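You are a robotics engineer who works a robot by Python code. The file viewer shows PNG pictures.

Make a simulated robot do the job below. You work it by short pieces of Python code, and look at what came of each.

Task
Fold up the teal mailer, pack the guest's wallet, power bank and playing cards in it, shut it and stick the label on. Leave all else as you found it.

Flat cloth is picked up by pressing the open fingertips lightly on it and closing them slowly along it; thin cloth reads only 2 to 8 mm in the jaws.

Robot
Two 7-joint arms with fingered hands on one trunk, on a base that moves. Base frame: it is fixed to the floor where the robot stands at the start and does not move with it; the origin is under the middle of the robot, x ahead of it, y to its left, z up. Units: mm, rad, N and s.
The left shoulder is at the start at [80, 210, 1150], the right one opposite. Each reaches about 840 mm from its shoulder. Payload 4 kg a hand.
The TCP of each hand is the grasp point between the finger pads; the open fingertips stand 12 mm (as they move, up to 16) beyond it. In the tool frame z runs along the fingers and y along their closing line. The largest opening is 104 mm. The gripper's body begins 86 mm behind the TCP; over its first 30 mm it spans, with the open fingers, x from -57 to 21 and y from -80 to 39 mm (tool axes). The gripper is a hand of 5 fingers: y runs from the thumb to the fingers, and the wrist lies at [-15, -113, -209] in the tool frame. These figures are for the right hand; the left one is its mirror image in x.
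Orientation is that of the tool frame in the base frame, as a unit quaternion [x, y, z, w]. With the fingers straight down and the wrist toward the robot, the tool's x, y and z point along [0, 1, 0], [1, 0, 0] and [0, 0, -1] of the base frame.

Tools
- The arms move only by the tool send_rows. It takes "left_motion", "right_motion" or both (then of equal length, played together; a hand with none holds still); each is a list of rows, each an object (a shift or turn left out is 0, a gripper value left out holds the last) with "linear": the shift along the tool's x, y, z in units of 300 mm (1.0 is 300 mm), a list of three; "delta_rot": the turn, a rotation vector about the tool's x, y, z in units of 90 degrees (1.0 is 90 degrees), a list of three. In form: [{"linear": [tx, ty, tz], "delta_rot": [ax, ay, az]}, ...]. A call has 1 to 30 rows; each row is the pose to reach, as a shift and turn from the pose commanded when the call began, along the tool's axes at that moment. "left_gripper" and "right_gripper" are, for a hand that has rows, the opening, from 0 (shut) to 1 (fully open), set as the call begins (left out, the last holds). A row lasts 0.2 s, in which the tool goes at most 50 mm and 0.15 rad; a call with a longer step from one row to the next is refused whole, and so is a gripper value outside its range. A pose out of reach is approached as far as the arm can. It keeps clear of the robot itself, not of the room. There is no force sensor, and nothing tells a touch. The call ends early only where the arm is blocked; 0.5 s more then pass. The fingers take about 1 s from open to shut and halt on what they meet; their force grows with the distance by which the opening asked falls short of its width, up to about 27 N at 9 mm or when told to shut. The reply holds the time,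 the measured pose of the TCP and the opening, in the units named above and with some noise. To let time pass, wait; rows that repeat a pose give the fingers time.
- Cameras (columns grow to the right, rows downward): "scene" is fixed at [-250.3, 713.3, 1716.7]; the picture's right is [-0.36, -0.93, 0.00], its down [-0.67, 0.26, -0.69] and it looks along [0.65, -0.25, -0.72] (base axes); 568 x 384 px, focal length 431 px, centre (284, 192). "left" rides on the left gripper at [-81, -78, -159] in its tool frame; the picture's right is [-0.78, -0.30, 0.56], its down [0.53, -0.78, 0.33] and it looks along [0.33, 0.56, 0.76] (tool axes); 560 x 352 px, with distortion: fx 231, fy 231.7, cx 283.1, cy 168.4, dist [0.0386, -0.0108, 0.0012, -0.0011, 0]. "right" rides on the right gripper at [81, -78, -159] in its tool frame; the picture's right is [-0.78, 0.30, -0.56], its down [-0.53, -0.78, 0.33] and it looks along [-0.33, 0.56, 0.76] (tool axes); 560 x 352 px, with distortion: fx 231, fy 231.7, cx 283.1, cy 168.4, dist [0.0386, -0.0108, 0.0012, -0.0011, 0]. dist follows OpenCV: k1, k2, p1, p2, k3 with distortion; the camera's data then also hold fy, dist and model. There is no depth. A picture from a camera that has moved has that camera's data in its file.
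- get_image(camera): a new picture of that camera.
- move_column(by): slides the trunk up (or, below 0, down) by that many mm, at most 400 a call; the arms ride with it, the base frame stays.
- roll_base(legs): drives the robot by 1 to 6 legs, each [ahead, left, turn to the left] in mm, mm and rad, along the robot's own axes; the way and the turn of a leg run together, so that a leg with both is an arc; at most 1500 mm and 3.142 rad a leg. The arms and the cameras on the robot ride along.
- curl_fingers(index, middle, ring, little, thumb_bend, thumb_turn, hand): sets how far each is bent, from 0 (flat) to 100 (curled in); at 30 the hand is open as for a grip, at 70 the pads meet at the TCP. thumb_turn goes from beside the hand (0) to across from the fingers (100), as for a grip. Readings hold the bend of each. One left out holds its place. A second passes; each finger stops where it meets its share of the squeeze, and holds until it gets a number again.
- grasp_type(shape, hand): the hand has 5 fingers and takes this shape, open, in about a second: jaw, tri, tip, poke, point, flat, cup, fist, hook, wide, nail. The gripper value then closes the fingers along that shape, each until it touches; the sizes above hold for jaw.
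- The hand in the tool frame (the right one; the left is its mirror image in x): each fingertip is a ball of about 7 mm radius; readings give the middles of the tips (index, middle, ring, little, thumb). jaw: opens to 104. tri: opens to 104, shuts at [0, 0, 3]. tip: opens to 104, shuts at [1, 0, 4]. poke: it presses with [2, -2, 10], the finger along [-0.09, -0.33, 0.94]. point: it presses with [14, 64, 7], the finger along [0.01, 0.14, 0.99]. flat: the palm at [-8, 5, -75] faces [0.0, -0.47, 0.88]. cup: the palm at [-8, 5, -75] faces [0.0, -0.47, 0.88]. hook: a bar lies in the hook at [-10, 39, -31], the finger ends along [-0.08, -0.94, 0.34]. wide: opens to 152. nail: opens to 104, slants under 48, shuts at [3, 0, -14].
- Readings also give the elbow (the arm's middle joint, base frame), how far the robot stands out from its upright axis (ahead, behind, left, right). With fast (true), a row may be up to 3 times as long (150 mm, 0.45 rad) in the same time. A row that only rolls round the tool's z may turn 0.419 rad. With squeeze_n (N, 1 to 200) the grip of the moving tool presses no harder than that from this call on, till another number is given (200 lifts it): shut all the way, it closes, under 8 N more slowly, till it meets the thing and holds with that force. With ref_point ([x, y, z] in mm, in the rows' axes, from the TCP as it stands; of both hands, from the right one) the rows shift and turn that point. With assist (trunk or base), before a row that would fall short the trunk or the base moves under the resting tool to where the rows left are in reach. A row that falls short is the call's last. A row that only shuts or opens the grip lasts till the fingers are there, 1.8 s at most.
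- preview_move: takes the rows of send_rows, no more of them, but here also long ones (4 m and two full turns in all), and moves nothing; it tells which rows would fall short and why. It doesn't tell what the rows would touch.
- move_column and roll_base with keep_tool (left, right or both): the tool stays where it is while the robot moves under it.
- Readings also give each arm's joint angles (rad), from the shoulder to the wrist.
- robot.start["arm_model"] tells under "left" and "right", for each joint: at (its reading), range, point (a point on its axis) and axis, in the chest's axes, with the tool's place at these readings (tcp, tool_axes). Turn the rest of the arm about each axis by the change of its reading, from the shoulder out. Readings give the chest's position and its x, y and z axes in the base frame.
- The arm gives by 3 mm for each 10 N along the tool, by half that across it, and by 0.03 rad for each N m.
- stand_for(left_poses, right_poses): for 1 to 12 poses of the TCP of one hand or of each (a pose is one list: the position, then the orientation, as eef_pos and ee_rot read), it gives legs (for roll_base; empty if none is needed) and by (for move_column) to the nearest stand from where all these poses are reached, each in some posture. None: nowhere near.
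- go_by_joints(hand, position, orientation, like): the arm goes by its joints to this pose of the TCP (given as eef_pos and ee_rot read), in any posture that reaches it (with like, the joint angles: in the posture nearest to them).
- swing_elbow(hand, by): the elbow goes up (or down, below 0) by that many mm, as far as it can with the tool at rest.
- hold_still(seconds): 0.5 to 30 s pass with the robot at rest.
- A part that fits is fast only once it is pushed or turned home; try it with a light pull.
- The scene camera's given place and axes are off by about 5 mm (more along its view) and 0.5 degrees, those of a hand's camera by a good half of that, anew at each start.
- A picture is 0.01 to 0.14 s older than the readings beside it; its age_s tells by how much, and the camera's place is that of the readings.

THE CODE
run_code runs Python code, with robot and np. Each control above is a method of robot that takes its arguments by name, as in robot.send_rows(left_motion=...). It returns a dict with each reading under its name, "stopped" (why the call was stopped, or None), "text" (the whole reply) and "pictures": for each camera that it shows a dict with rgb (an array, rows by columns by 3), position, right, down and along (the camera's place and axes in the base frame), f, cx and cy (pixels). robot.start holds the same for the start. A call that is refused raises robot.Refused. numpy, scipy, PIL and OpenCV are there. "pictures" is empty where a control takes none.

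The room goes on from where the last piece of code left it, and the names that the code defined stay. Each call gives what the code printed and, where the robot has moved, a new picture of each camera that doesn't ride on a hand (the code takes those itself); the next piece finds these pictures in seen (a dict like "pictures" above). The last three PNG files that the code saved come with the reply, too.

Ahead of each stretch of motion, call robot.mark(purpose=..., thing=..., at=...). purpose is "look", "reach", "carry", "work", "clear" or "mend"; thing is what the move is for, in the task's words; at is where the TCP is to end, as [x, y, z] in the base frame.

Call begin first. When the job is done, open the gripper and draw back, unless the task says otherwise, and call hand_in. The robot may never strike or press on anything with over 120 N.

Request:
begin()

```text
The code runs in /workdir/runs/start0.
t: 0.0
left_eef_pos: [330.0, 492.6, 988.4]
left_ee_rot: [0.707, 0.707, 0.0, 0.0]
left_width: 103.6
left_shape: jaw
left_bend: [30.0, 30.0, 30.0, 30.0, 30.0, 97.0]
left_fingertips: [[-5.6, 57.4, 3.2], [10.5, 59.5, 3.9], [27.8, 60.2, -0.8], [43.1, 56.7, -18.8], [0.9, -59.7, 2.0]]
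left_joint angles: [1.468, 0.843, -0.398, 1.85, 1.014, -2.012, -0.389]
left_elbow: [94.2, 422.7, 936.7]
right_eef_pos: [543.0, -326.5, 974.5]
right_ee_rot: [0.707, 0.707, 0.0, 0.0]
right_width: 103.4
right_shape: jaw
right_bend: [30.0, 30.0, 30.0, 30.0, 30.0, 97.0]
right_fingertips: [[6.3, 58.1, 2.9], [-11.3, 58.9, 3.3], [-27.7, 58.3, 0.3], [-44.3, 57.6, -18.7], [0.1, -59.7, 2.7]]
right_joint angles: [0.86, 0.972, -0.691, 1.67, 0.688, -1.693, 0.15]
right_elbow: [227.2, -400.7, 968.7]
trunk travel left (down, up): [-525.0, 315.0]
robot x, y, heading: [-1.4, 0.6, 0.001]
stands out: [619.0, 270.0, 555.0, 467.0]
chest position: [2.1, 1.4, 1150.6]
chest axes: [[1.0, 0.0, -0.002], [0.0, 1.0, -0.0004], [0.002, 0.0004, 1.0]]
at 0 s; pictures: scene
```

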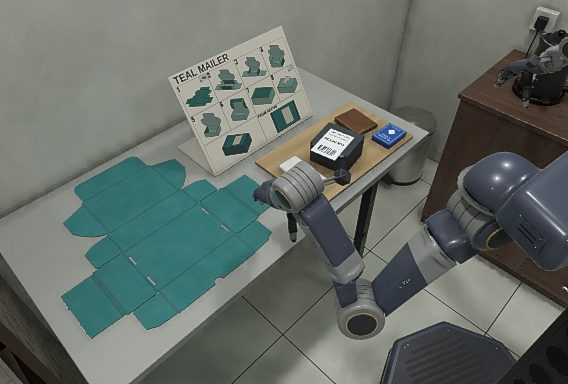

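```python
import numpy as np, cv2
from PIL import Image
print(robot.start.keys())
for k,v in robot.start.items():
    if k not in ('pictures','text'): print(k, v)
P={}
for c in ['scene','left','right']:
    r=robot.get_image(camera=c)
    p=r['pictures'][c]; P[c]=p
    print({k:v for k,v in p.items() if k!='rgb'})
    im=Image.fromarray(p['rgb']); im=im.resize((im.width*3,im.height*3),Image.LANCZOS); im.save(f'{c}.png')
```

```text
dict_keys(['stopped', 'text', 't', 'left_eef_pos', 'left_ee_rot', 'left_width', 'left_shape', 'left_bend', 'left_fingertips', 'left_joint angles', 'left_elbow', 'right_eef_pos', 'right_ee_rot', 'right_width', 'right_shape', 'right_bend', 'right_fingertips', 'right_joint angles', 'right_elbow', 'trunk travel left (down, up)', 'robot x, y, heading', 'stands out', 'chest position', 'chest axes', 'pictures', 'arm_model'])
stopped None
t 0.0
left_eef_pos [330.0, 492.6, 988.4]
left_ee_rot [0.707, 0.707, 0.0, 0.0]
left_width 103.6
left_shape jaw
left_bend [30.0, 30.0, 30.0, 30.0, 30.0, 97.0]
left_fingertips [[-5.6, 57.4, 3.2], [10.5, 59.5, 3.9], [27.8, 60.2, -0.8], [43.1, 56.7, -18.8], [0.9, -59.7, 2.0]]
left_joint angles [1.468, 0.843, -0.398, 1.85, 1.014, -2.012, -0.389]
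left_elbow [94.2, 422.7, 936.7]
right_eef_pos [543.0, -326.5, 974.5]
right_ee_rot [0.707, 0.707, 0.0, 0.0]
right_width 103.4
right_shape jaw
right_bend [30.0, 30.0, 30.0, 30.0, 30.0, 97.0]
right_fingertips [[6.3, 58.1, 2.9], [-11.3, 58.9, 3.3], [-27.7, 58.3, 0.3], [-44.3, 57.6, -18.7], [0.1, -59.7, 2.7]]
right_joint angles [0.86, 0.972, -0.691, 1.67, 0.688, -1.693, 0.15]
right_elbow [227.2, -400.7, 968.7]
trunk travel left (down, up) [-525.0, 315.0]
robot x, y, heading [-1.4, 0.6, 0.001]
stands out [619.0, 270.0, 555.0, 467.0]
chest position [2.1, 1.4, 1150.6]
chest axes [[1.0, 0.0, -0.002], [0.0, 1.0, -0.0004], [0.002, 0.0004, 1.0]]
arm_model {'left': {'at': [1.46695, 0.84264, -0.39863, 1.8504, 1.01316, -2.01184, -0.38886], 'range': [[-1.8675, 1.8675], [-1.15192, 2.16421], [-2.56563, 2.56563], [0.03491, 2.56563], [-2.86234, 2.86234], [-2.00713, 2.00713], [-3.00197, 3.00197]], 'point': [[77.6, 209.5, 70.3], [77.7, 209.6, 0.3], [84.8, 276.4, -59.5], [92.3, 421.0, -213.0], [127.6, 436.4, -122.8], [211.1, 506.3, 49.8], [253.3, 506.3, -6.0]], 'axis': [[-0.002, -0.0004, 1.0], [0.9946, -0.1036, 0.0019], [-0.0786, -0.7426, 0.665], [0.8905, -0.3522, -0.288], [-0.409, -0.3424, -0.8458], [0.3021, -0.9255, 0.2286], [-0.6041, -0.0003, 0.7969]], 'slides': [False, False, False, False, False, False, False], 'tcp': [325.1, 491.4, -159.1], 'tool_axes': [[0.0001, 1.0, 0.0005], [1.0, -0.0001, 0.0029], [0.0029, 0.0005, -1.0]]}, 'right': {'at': [0.85992, 0.97128, -0.69063, 1.67028, 0.68818, -1.69384, 0.1494], 'range': [[-1.8675, 1.8675], [-1.15192, 2.16421], [-2.56563, 2.56563], [0.03491, 2.56563], [-2.86234, 2.86234], [-2.00713, 2.00713], [-3.00197, 3.00197]], 'point': [[77.6, -210.5, 70.2], [77.7, -210.4, 0.2], [126.3, -266.7, -50.5], [224.3, -399.8, -181.6], [280.0, -373.4, -105.3], [424.4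, -343.3, 35.6], [466.7, -343.3, -20.2]], 'axis': [[0.002, 0.0004, -1.0], [-0.7578, -0.6525, -0.0018], [0.5398, -0.6255, -0.5634], [-0.3507, -0.7755, 0.5249], [0.7079, 0.1474, 0.6908], [0.1185, -0.9889, 0.0896], [0.6042, 0.0002, -0.7969]], 'slides': [False, False, False, False, False, False, False], 'tcp': [538.5, -328.2, -173.3], 'tool_axes': [[0.0001, 1.0, 0.0004], [1.0, -0.0001, 0.003], [0.003, 0.0004, -1.0]]}}
{'position': array([-250.3,  713.3, 1716.7]), 'right': array([-0.3616, -0.9323,  0.    ]), 'down': array([-0.6713,  0.2604, -0.6939]), 'along': array([ 0.647 , -0.2509, -0.72  ]), 'f': 431.4, 'cx': 284.0, 'cy': 192.0, 'age_s': 0.084}
{'position': array([ 250.9,  409.4, 1147.8]), 'right': array([-0.2946, -0.7767, -0.5568]), 'down': array([-0.7771,  0.5339, -0.3335]), 'along': array([ 0.5563,  0.3343, -0.7607]), 'f': 231.0, 'cx': 283.1, 'cy': 168.4, 'fy': 231.7, 'dist': array([ 0.0386, -0.0108,  0.0012, -0.0011,  0.    ]), 'model': 'radial', 'age_s': 0.106}
{'position': array([ 464.9, -245.9, 1133.5]), 'right': array([ 0.2971, -0.7753,  0.5574]), 'down': array([-0.777 , -0.5356, -0.3308]), 'along': array([ 0.555 , -0.3347, -0.7615]), 'f': 231.0, 'cx': 283.1, 'cy': 168.4, 'fy': 231.7, 'dist': array([ 0.0386, -0.0108,  0.0012, -0.0011,  0.    ]), 'model': 'radial', 'age_s': 0.086}
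at 0 s; pictures: scene.png, left.png, right.png
```

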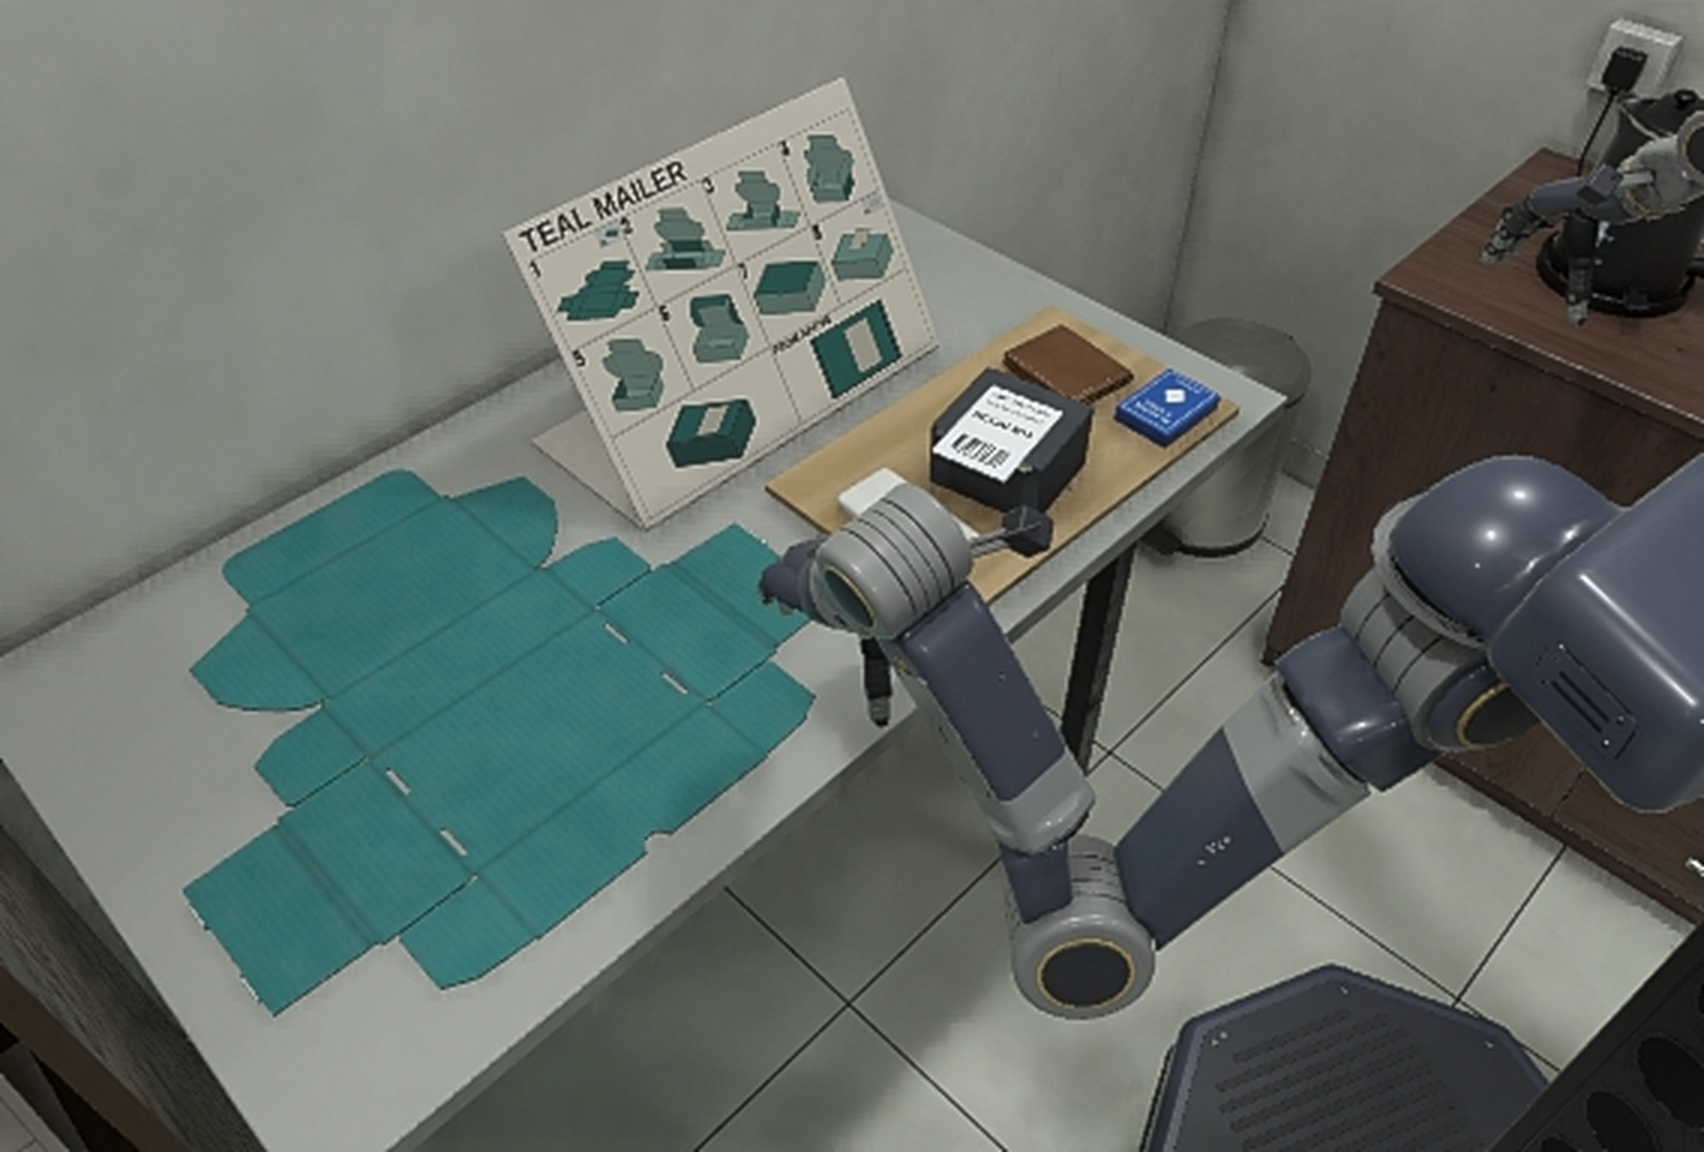

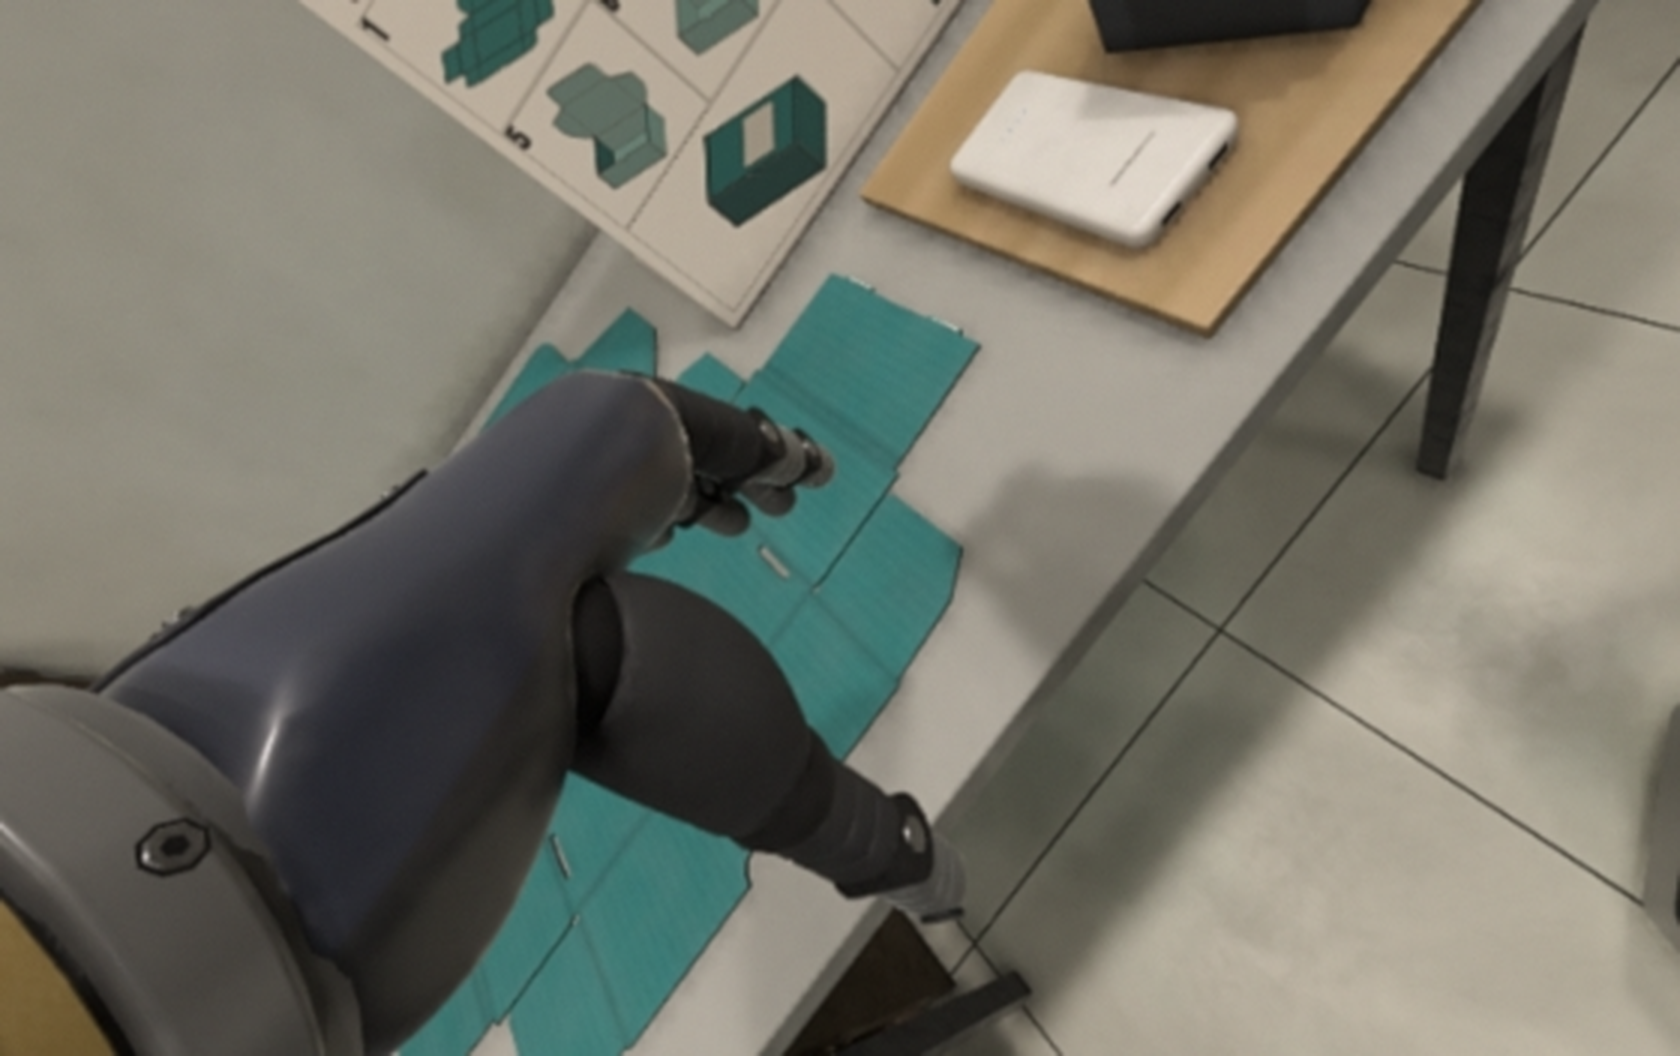

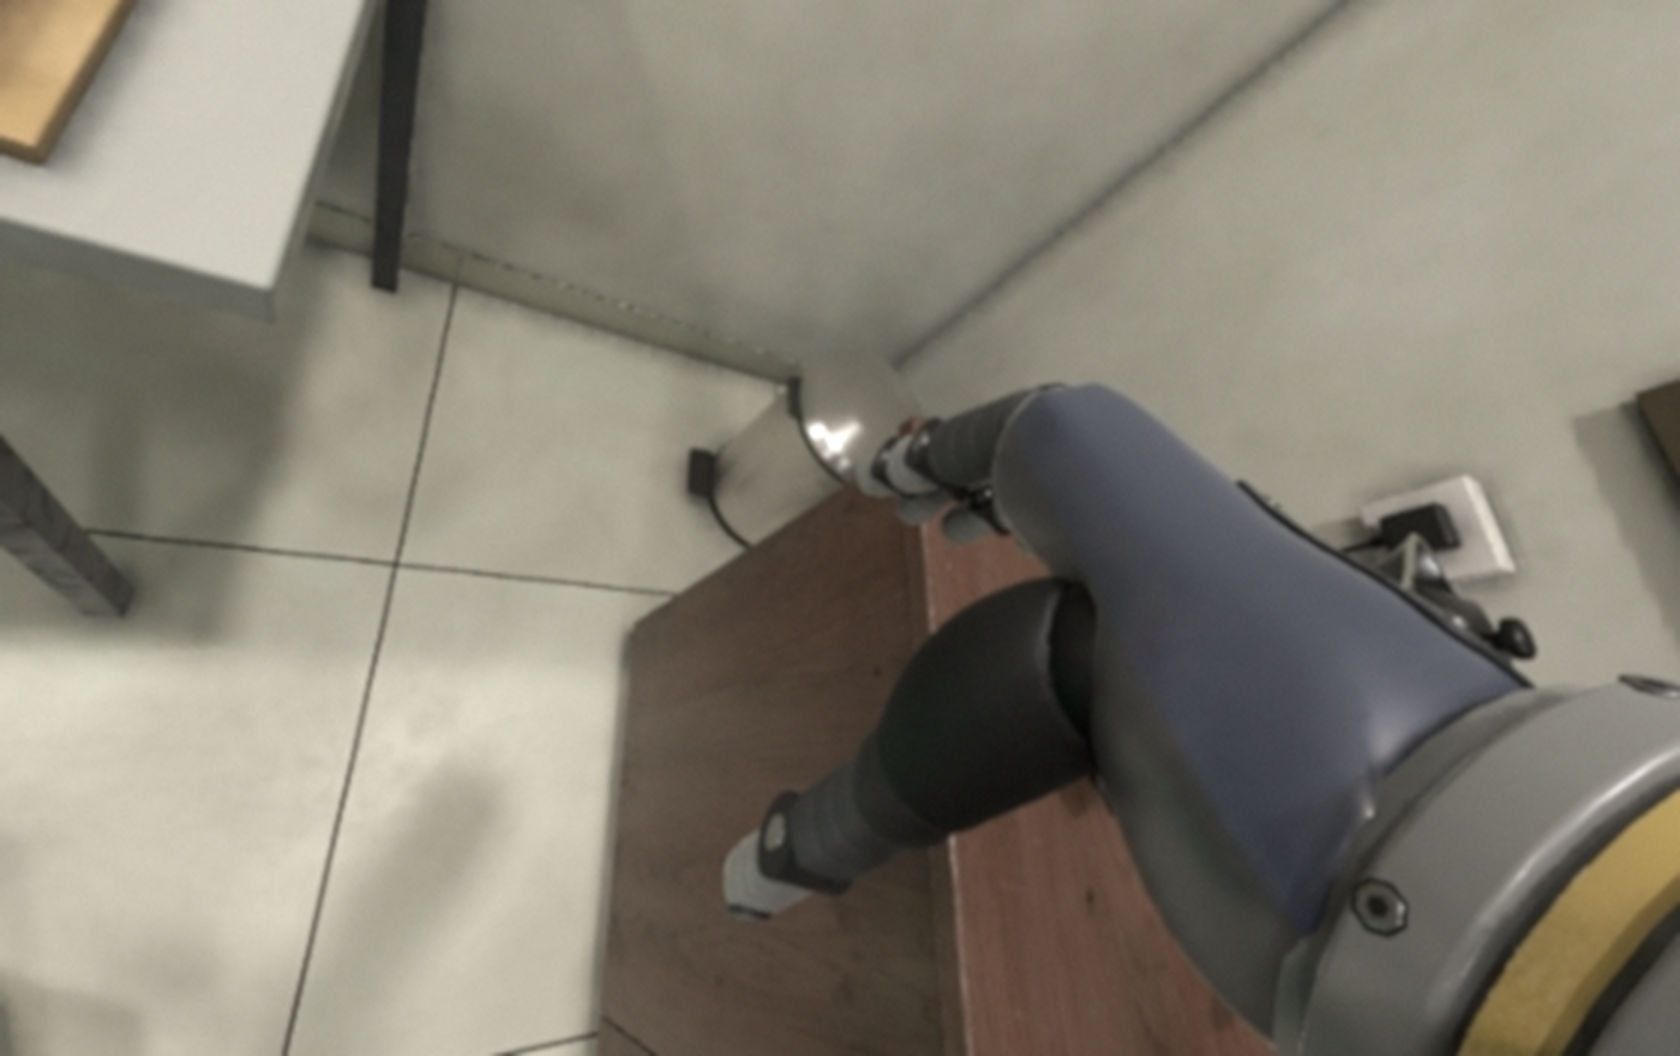

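```python
from scipy.spatial.transform import Rotation as Rot
import copy
def grab(c,n=4):
    acc=[];p=None
    for i in range(n):
        r=robot.get_image(camera=c); p=r['pictures'][c]; acc.append(p['rgb'].astype(np.float32))
    p=dict(p); p['rgb']=np.clip(np.mean(acc,0),0,255).astype(np.uint8); p['rgbf']=np.mean(acc,0)
    global last; last=r
    return p
def crop(p,box,s,name,grid=True):
    x0,y0,x1,y1=box
    im=p['rgb'][y0:y1,x0:x1]
    im=cv2.resize(im,None,fx=s,fy=s,interpolation=cv2.INTER_CUBIC)
    if grid:
        st=10 if (x1-x0)<160 else 20
        for x in range((x0//st+1)*st,x1,st):
            X=int((x-x0+0.5)*s); cv2.line(im,(X,0),(X,8),(255,255,0),1); cv2.putText(im,str(x),(X-12,20),0,0.4,(255,255,0),1)
        for y in range((y0//st+1)*st,y1,st):
            Y=int((y-y0+0.5)*s); cv2.line(im,(0,Y),(8,Y),(255,255,0),1); cv2.putText(im,str(y),(10,Y+4),0,0.4,(255,255,0),1)
    Image.fromarray(im).save(name)
S0=grab('scene',12); L0=grab('left',8); R0=grab('right',4)
crop(S0,(160,20,320,180),8,'a.png')
crop(S0,(50,140,290,350),6,'b.png')
crop(S0,(245,90,435,210),8,'c.png')
print(last['t'])
```

```text
Traceback (most recent call last):
  File "code2", line 26, in <module>
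    print(last['t'])
          ~~~~^^^^^
KeyError: 't'
at 0 s; pictures: a.png, b.png, c.png
```

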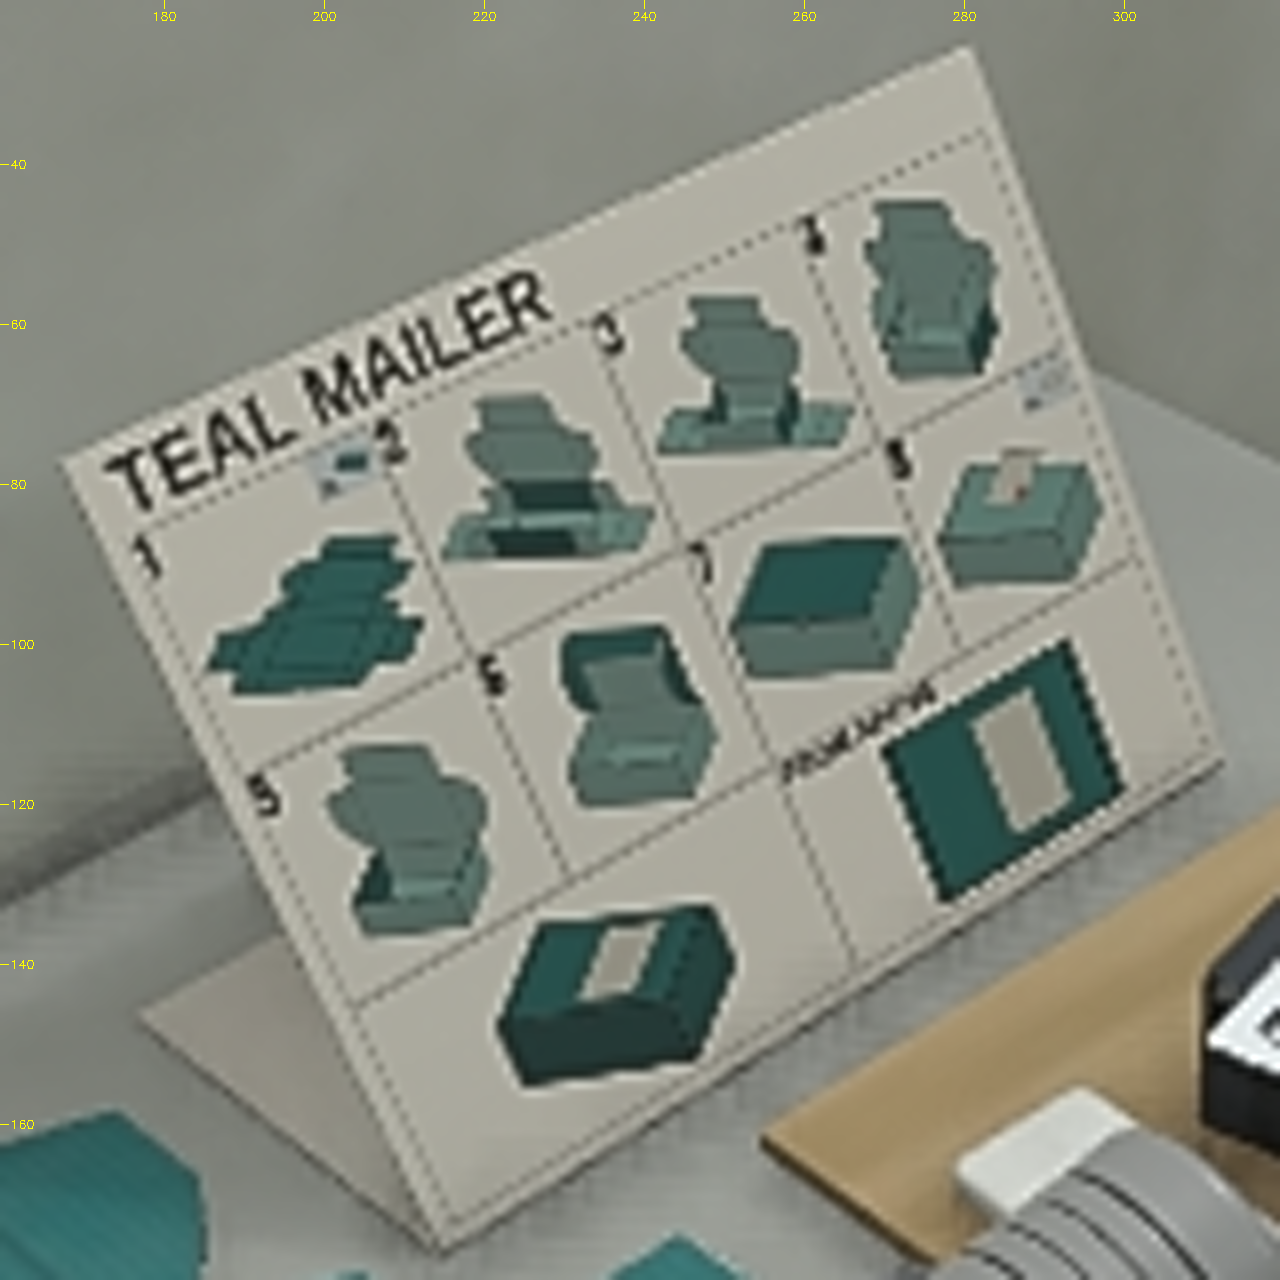

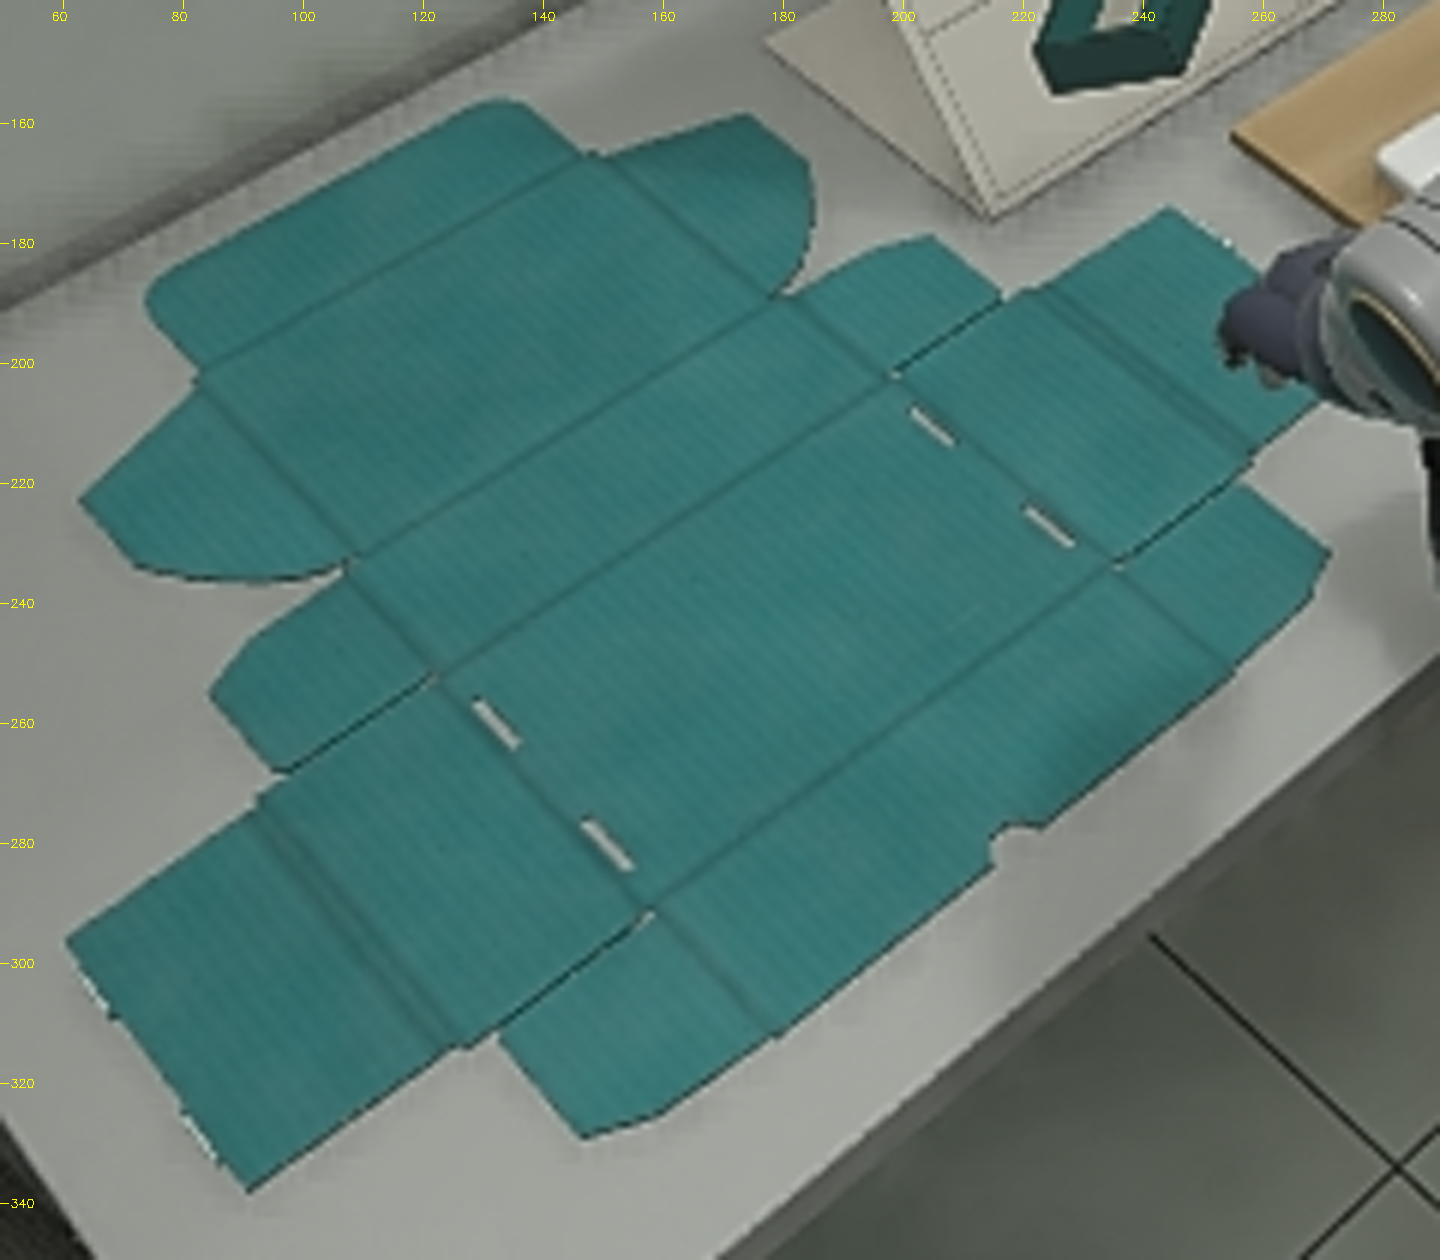

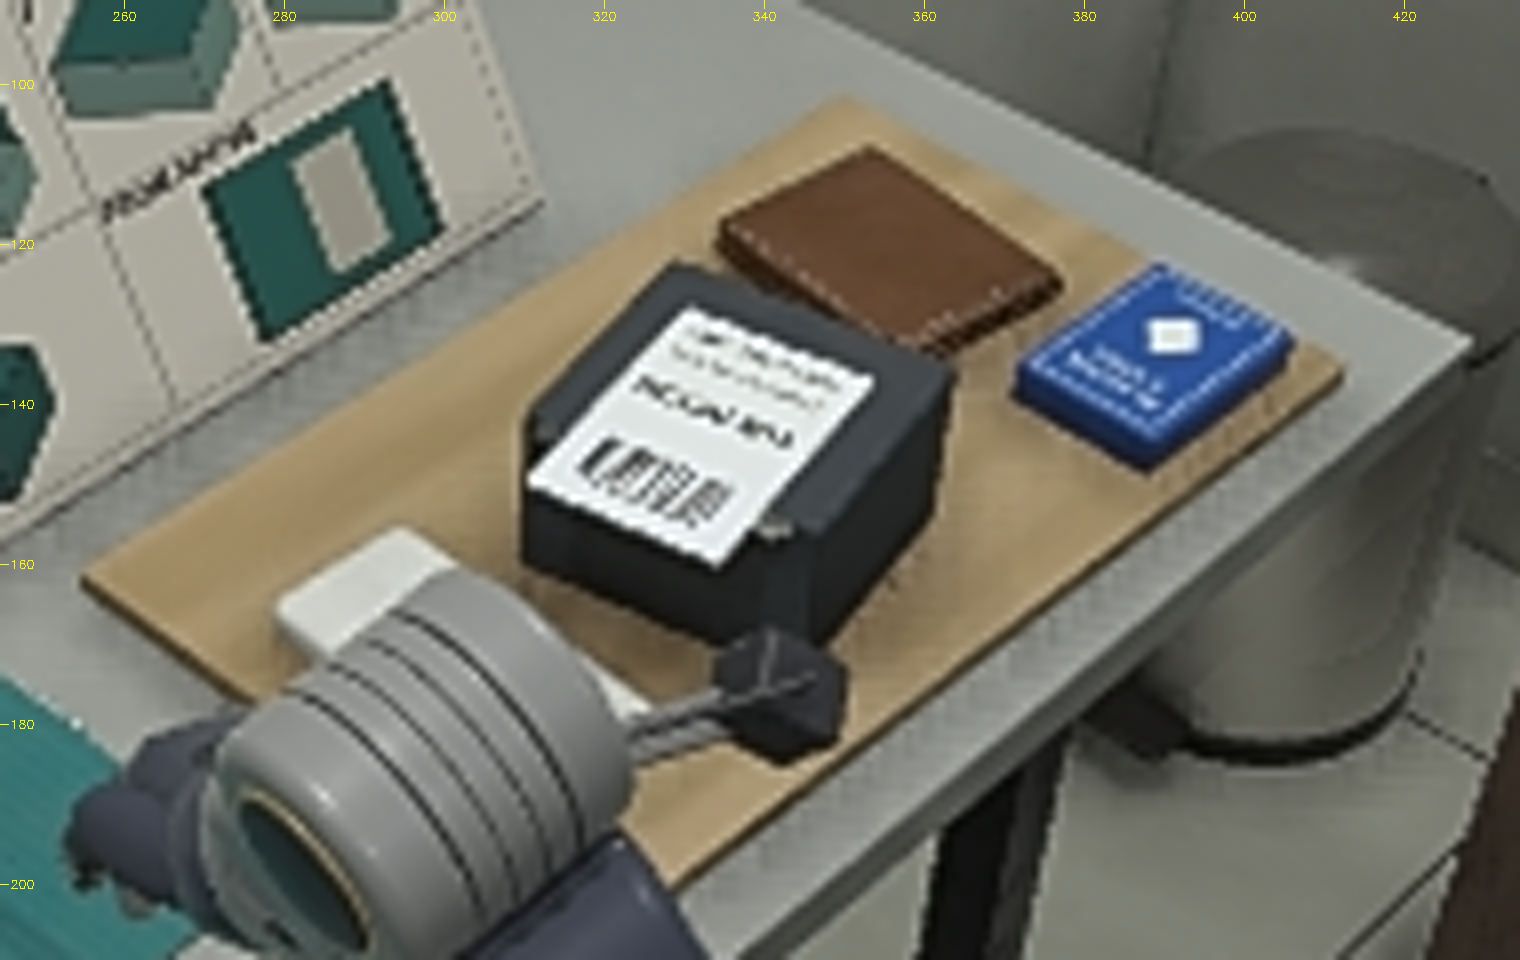

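```python
def Kd(p):
    K=np.array([[p['f'],0,p['cx']],[0,p.get('fy',p['f']),p['cy']],[0,0,1.]]); d=np.array(p.get('dist',np.zeros(5)),float)
    return K,d
def Rc(p):
    M=np.array([p['right'],p['down'],p['along']],float); U,_,V=np.linalg.svd(M); return U@V
OFF=0.5  # pixel index -> continuous coordinate
def ray(p,uv):
    K,d=Kd(p); q=cv2.undistortPoints(np.array([[[uv[0]+OFF,uv[1]+OFF]]],float),K,d)[0,0]
    v=Rc(p).T@np.array([q[0],q[1],1.]); return np.array(p['position'],float),v/np.linalg.norm(v)
def onz(p,uv,z):
    o,v=ray(p,uv); return o+v*(z-o[2])/v[2]
def proj(p,X):
    X=np.asarray(X,float).reshape(-1,3); K,d=Kd(p)
    Y=(X-p['position'])@Rc(p).T
    x=Y[:,0]/Y[:,2]; y=Y[:,1]/Y[:,2]; r2=x*x+y*y
    k=1+d[0]*r2+d[1]*r2*r2+d[4]*r2**3
    xd=x*k+2*d[2]*x*y+d[3]*(r2+2*x*x); yd=y*k+d[2]*(r2+2*y*y)+2*d[3]*x*y
    uv=np.stack([K[0,0]*xd+K[0,2]-OFF,K[1,1]*yd+K[1,2]-OFF],1)
    uv[(Y[:,2]<=1)|(r2>4)]=-1000
    return uv
def tri(*obs):
    A=np.zeros((3,3));b=np.zeros(3);rs=[]
    for p,uv in obs:
        o,v=ray(p,uv); M=np.eye(3)-np.outer(v,v); A+=M;b+=M@o; rs.append((o,M))
    X=np.linalg.solve(A,b); return X,[float(np.linalg.norm(M@(X-o))) for o,M in rs]
np.set_printoptions(precision=1,suppress=True,linewidth=160)
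l3=lambda x,y:((x+.5)/3-.5,(y+.5)/3-.5)
pairs=[((214.5,175.8),l3(735,326)),((244,173.8),l3(835,274)),((254.7,162),l3(863,200)),((271,231.3),l3(962,548)),((235.7,233.5),l3(817,590)),((157.3,291.7),l3(576,921)),((204.5,178.5),l3(708,353)),((173.6,158.3),l3(632,309))]
for a,b in pairs: print(tri((S0,a),(L0,b)))
print(tri((S0,(428,132)),(R0,l3(272,290))))
print(tri((S0,(412,136)),(R0,l3(42,150))))
```

```text
(array([659.2, 574.5, 850.6]), [0.3291607439239645, 0.32916074392384714])
(array([641.2, 491.4, 844.3]), [0.9050417560069087, 0.9050417560071412])
(array([667.6, 449.2, 854.8]), [0.7243587443775172, 0.7243587443774867])
(array([408.7, 492. , 848.8]), [0.17777481380630272, 0.17777481380645954])
(array([435.3, 578.3, 847.3]), [0.560430364531922, 0.5604303645318617])
(array([338.1, 794.3, 846.9]), [0.5993051650760405, 0.5993051650760134])
(array([659. , 604.3, 849.2]), [0.5143230189898497, 0.5143230189900342])
(array([781.4, 670. , 845.8]), [1.0021216994003044, 1.002121699400208])
(array([ 611.6, -125. ,  842.5]), [3.12546459598453, 3.1254645959845715])
(array([607.3, -59. , 849.6]), [1.7989345423712544, 1.798934542371247])
at 0 s; pictures: none, as the robot has not moved
```

```python
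def ortho(p,O,ex,ey,xr,yr,s,name=None,step=50):
    xs=np.arange(xr[0],xr[1],1/s); ys=np.arange(yr[1],yr[0],-1/s)
    X,Y=np.meshgrid(xs,ys); W=O+X[...,None]*ex+Y[...,None]*ey
    uv=proj(p,W.reshape(-1,3)).reshape(*X.shape,2).astype(np.float32)
    im=cv2.remap(p['rgb'],uv[...,0],uv[...,1],cv2.INTER_CUBIC)
    if step:
      for x in range(int(np.ceil(xr[0]/step))*step,int(xr[1]),step):
        u=int((x-xr[0])*s); cv2.line(im,(u,0),(u,8),(255,255,0),1); cv2.putText(im,str(x),(u-12,20),0,0.4,(255,255,0),1)
        for y in range(int(np.ceil(yr[0]/step))*step,int(yr[1]),step):
            v=int((yr[1]-y)*s); cv2.drawMarker(im,(u,v),(255,255,0),cv2.MARKER_CROSS,4,1)
      for y in range(int(np.ceil(yr[0]/step))*step,int(yr[1]),step):
        v=int((yr[1]-y)*s); cv2.putText(im,str(y),(2,v+4),0,0.4,(255,255,0),1)
    if name: Image.fromarray(im).save(name)
    return im
ZT=846.
c=[onz(S0,u,ZT+2) for u in [(157.3,291.7),(235.7,233.5),(198.5,202),(121.5,252.5)]]
for q in c: print(q)
O=np.mean(c,0); ex=(c[1]-c[0]+c[2]-c[3]); ex/=np.linalg.norm(ex); ey=np.cross([0,0,1],ex)
print(O,ex*100,ey*100,np.degrees(np.arctan2(ey[1],ey[0])))
ortho(S0,O,ex,ey,(-400,400),(-230,400),2,'a.png')
ortho(S0,O,ex,ey,(-500,1100),(-700,500),1,'b.png',100)
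ortho(L0,O,ex,ey,(-300,600),(-230,400),2,'c.png')
```

```text
[338.1 794.4 848. ]
[435.4 578.4 848. ]
[577.1 641.5 848. ]
[480.1 857.7 848. ]
[457.7 718.  848. ] [ 41.  -91.2   0. ] [91.2 41.  -0. ] 24.21931155848954
at 0 s; pictures: a.png, b.png, c.png
```

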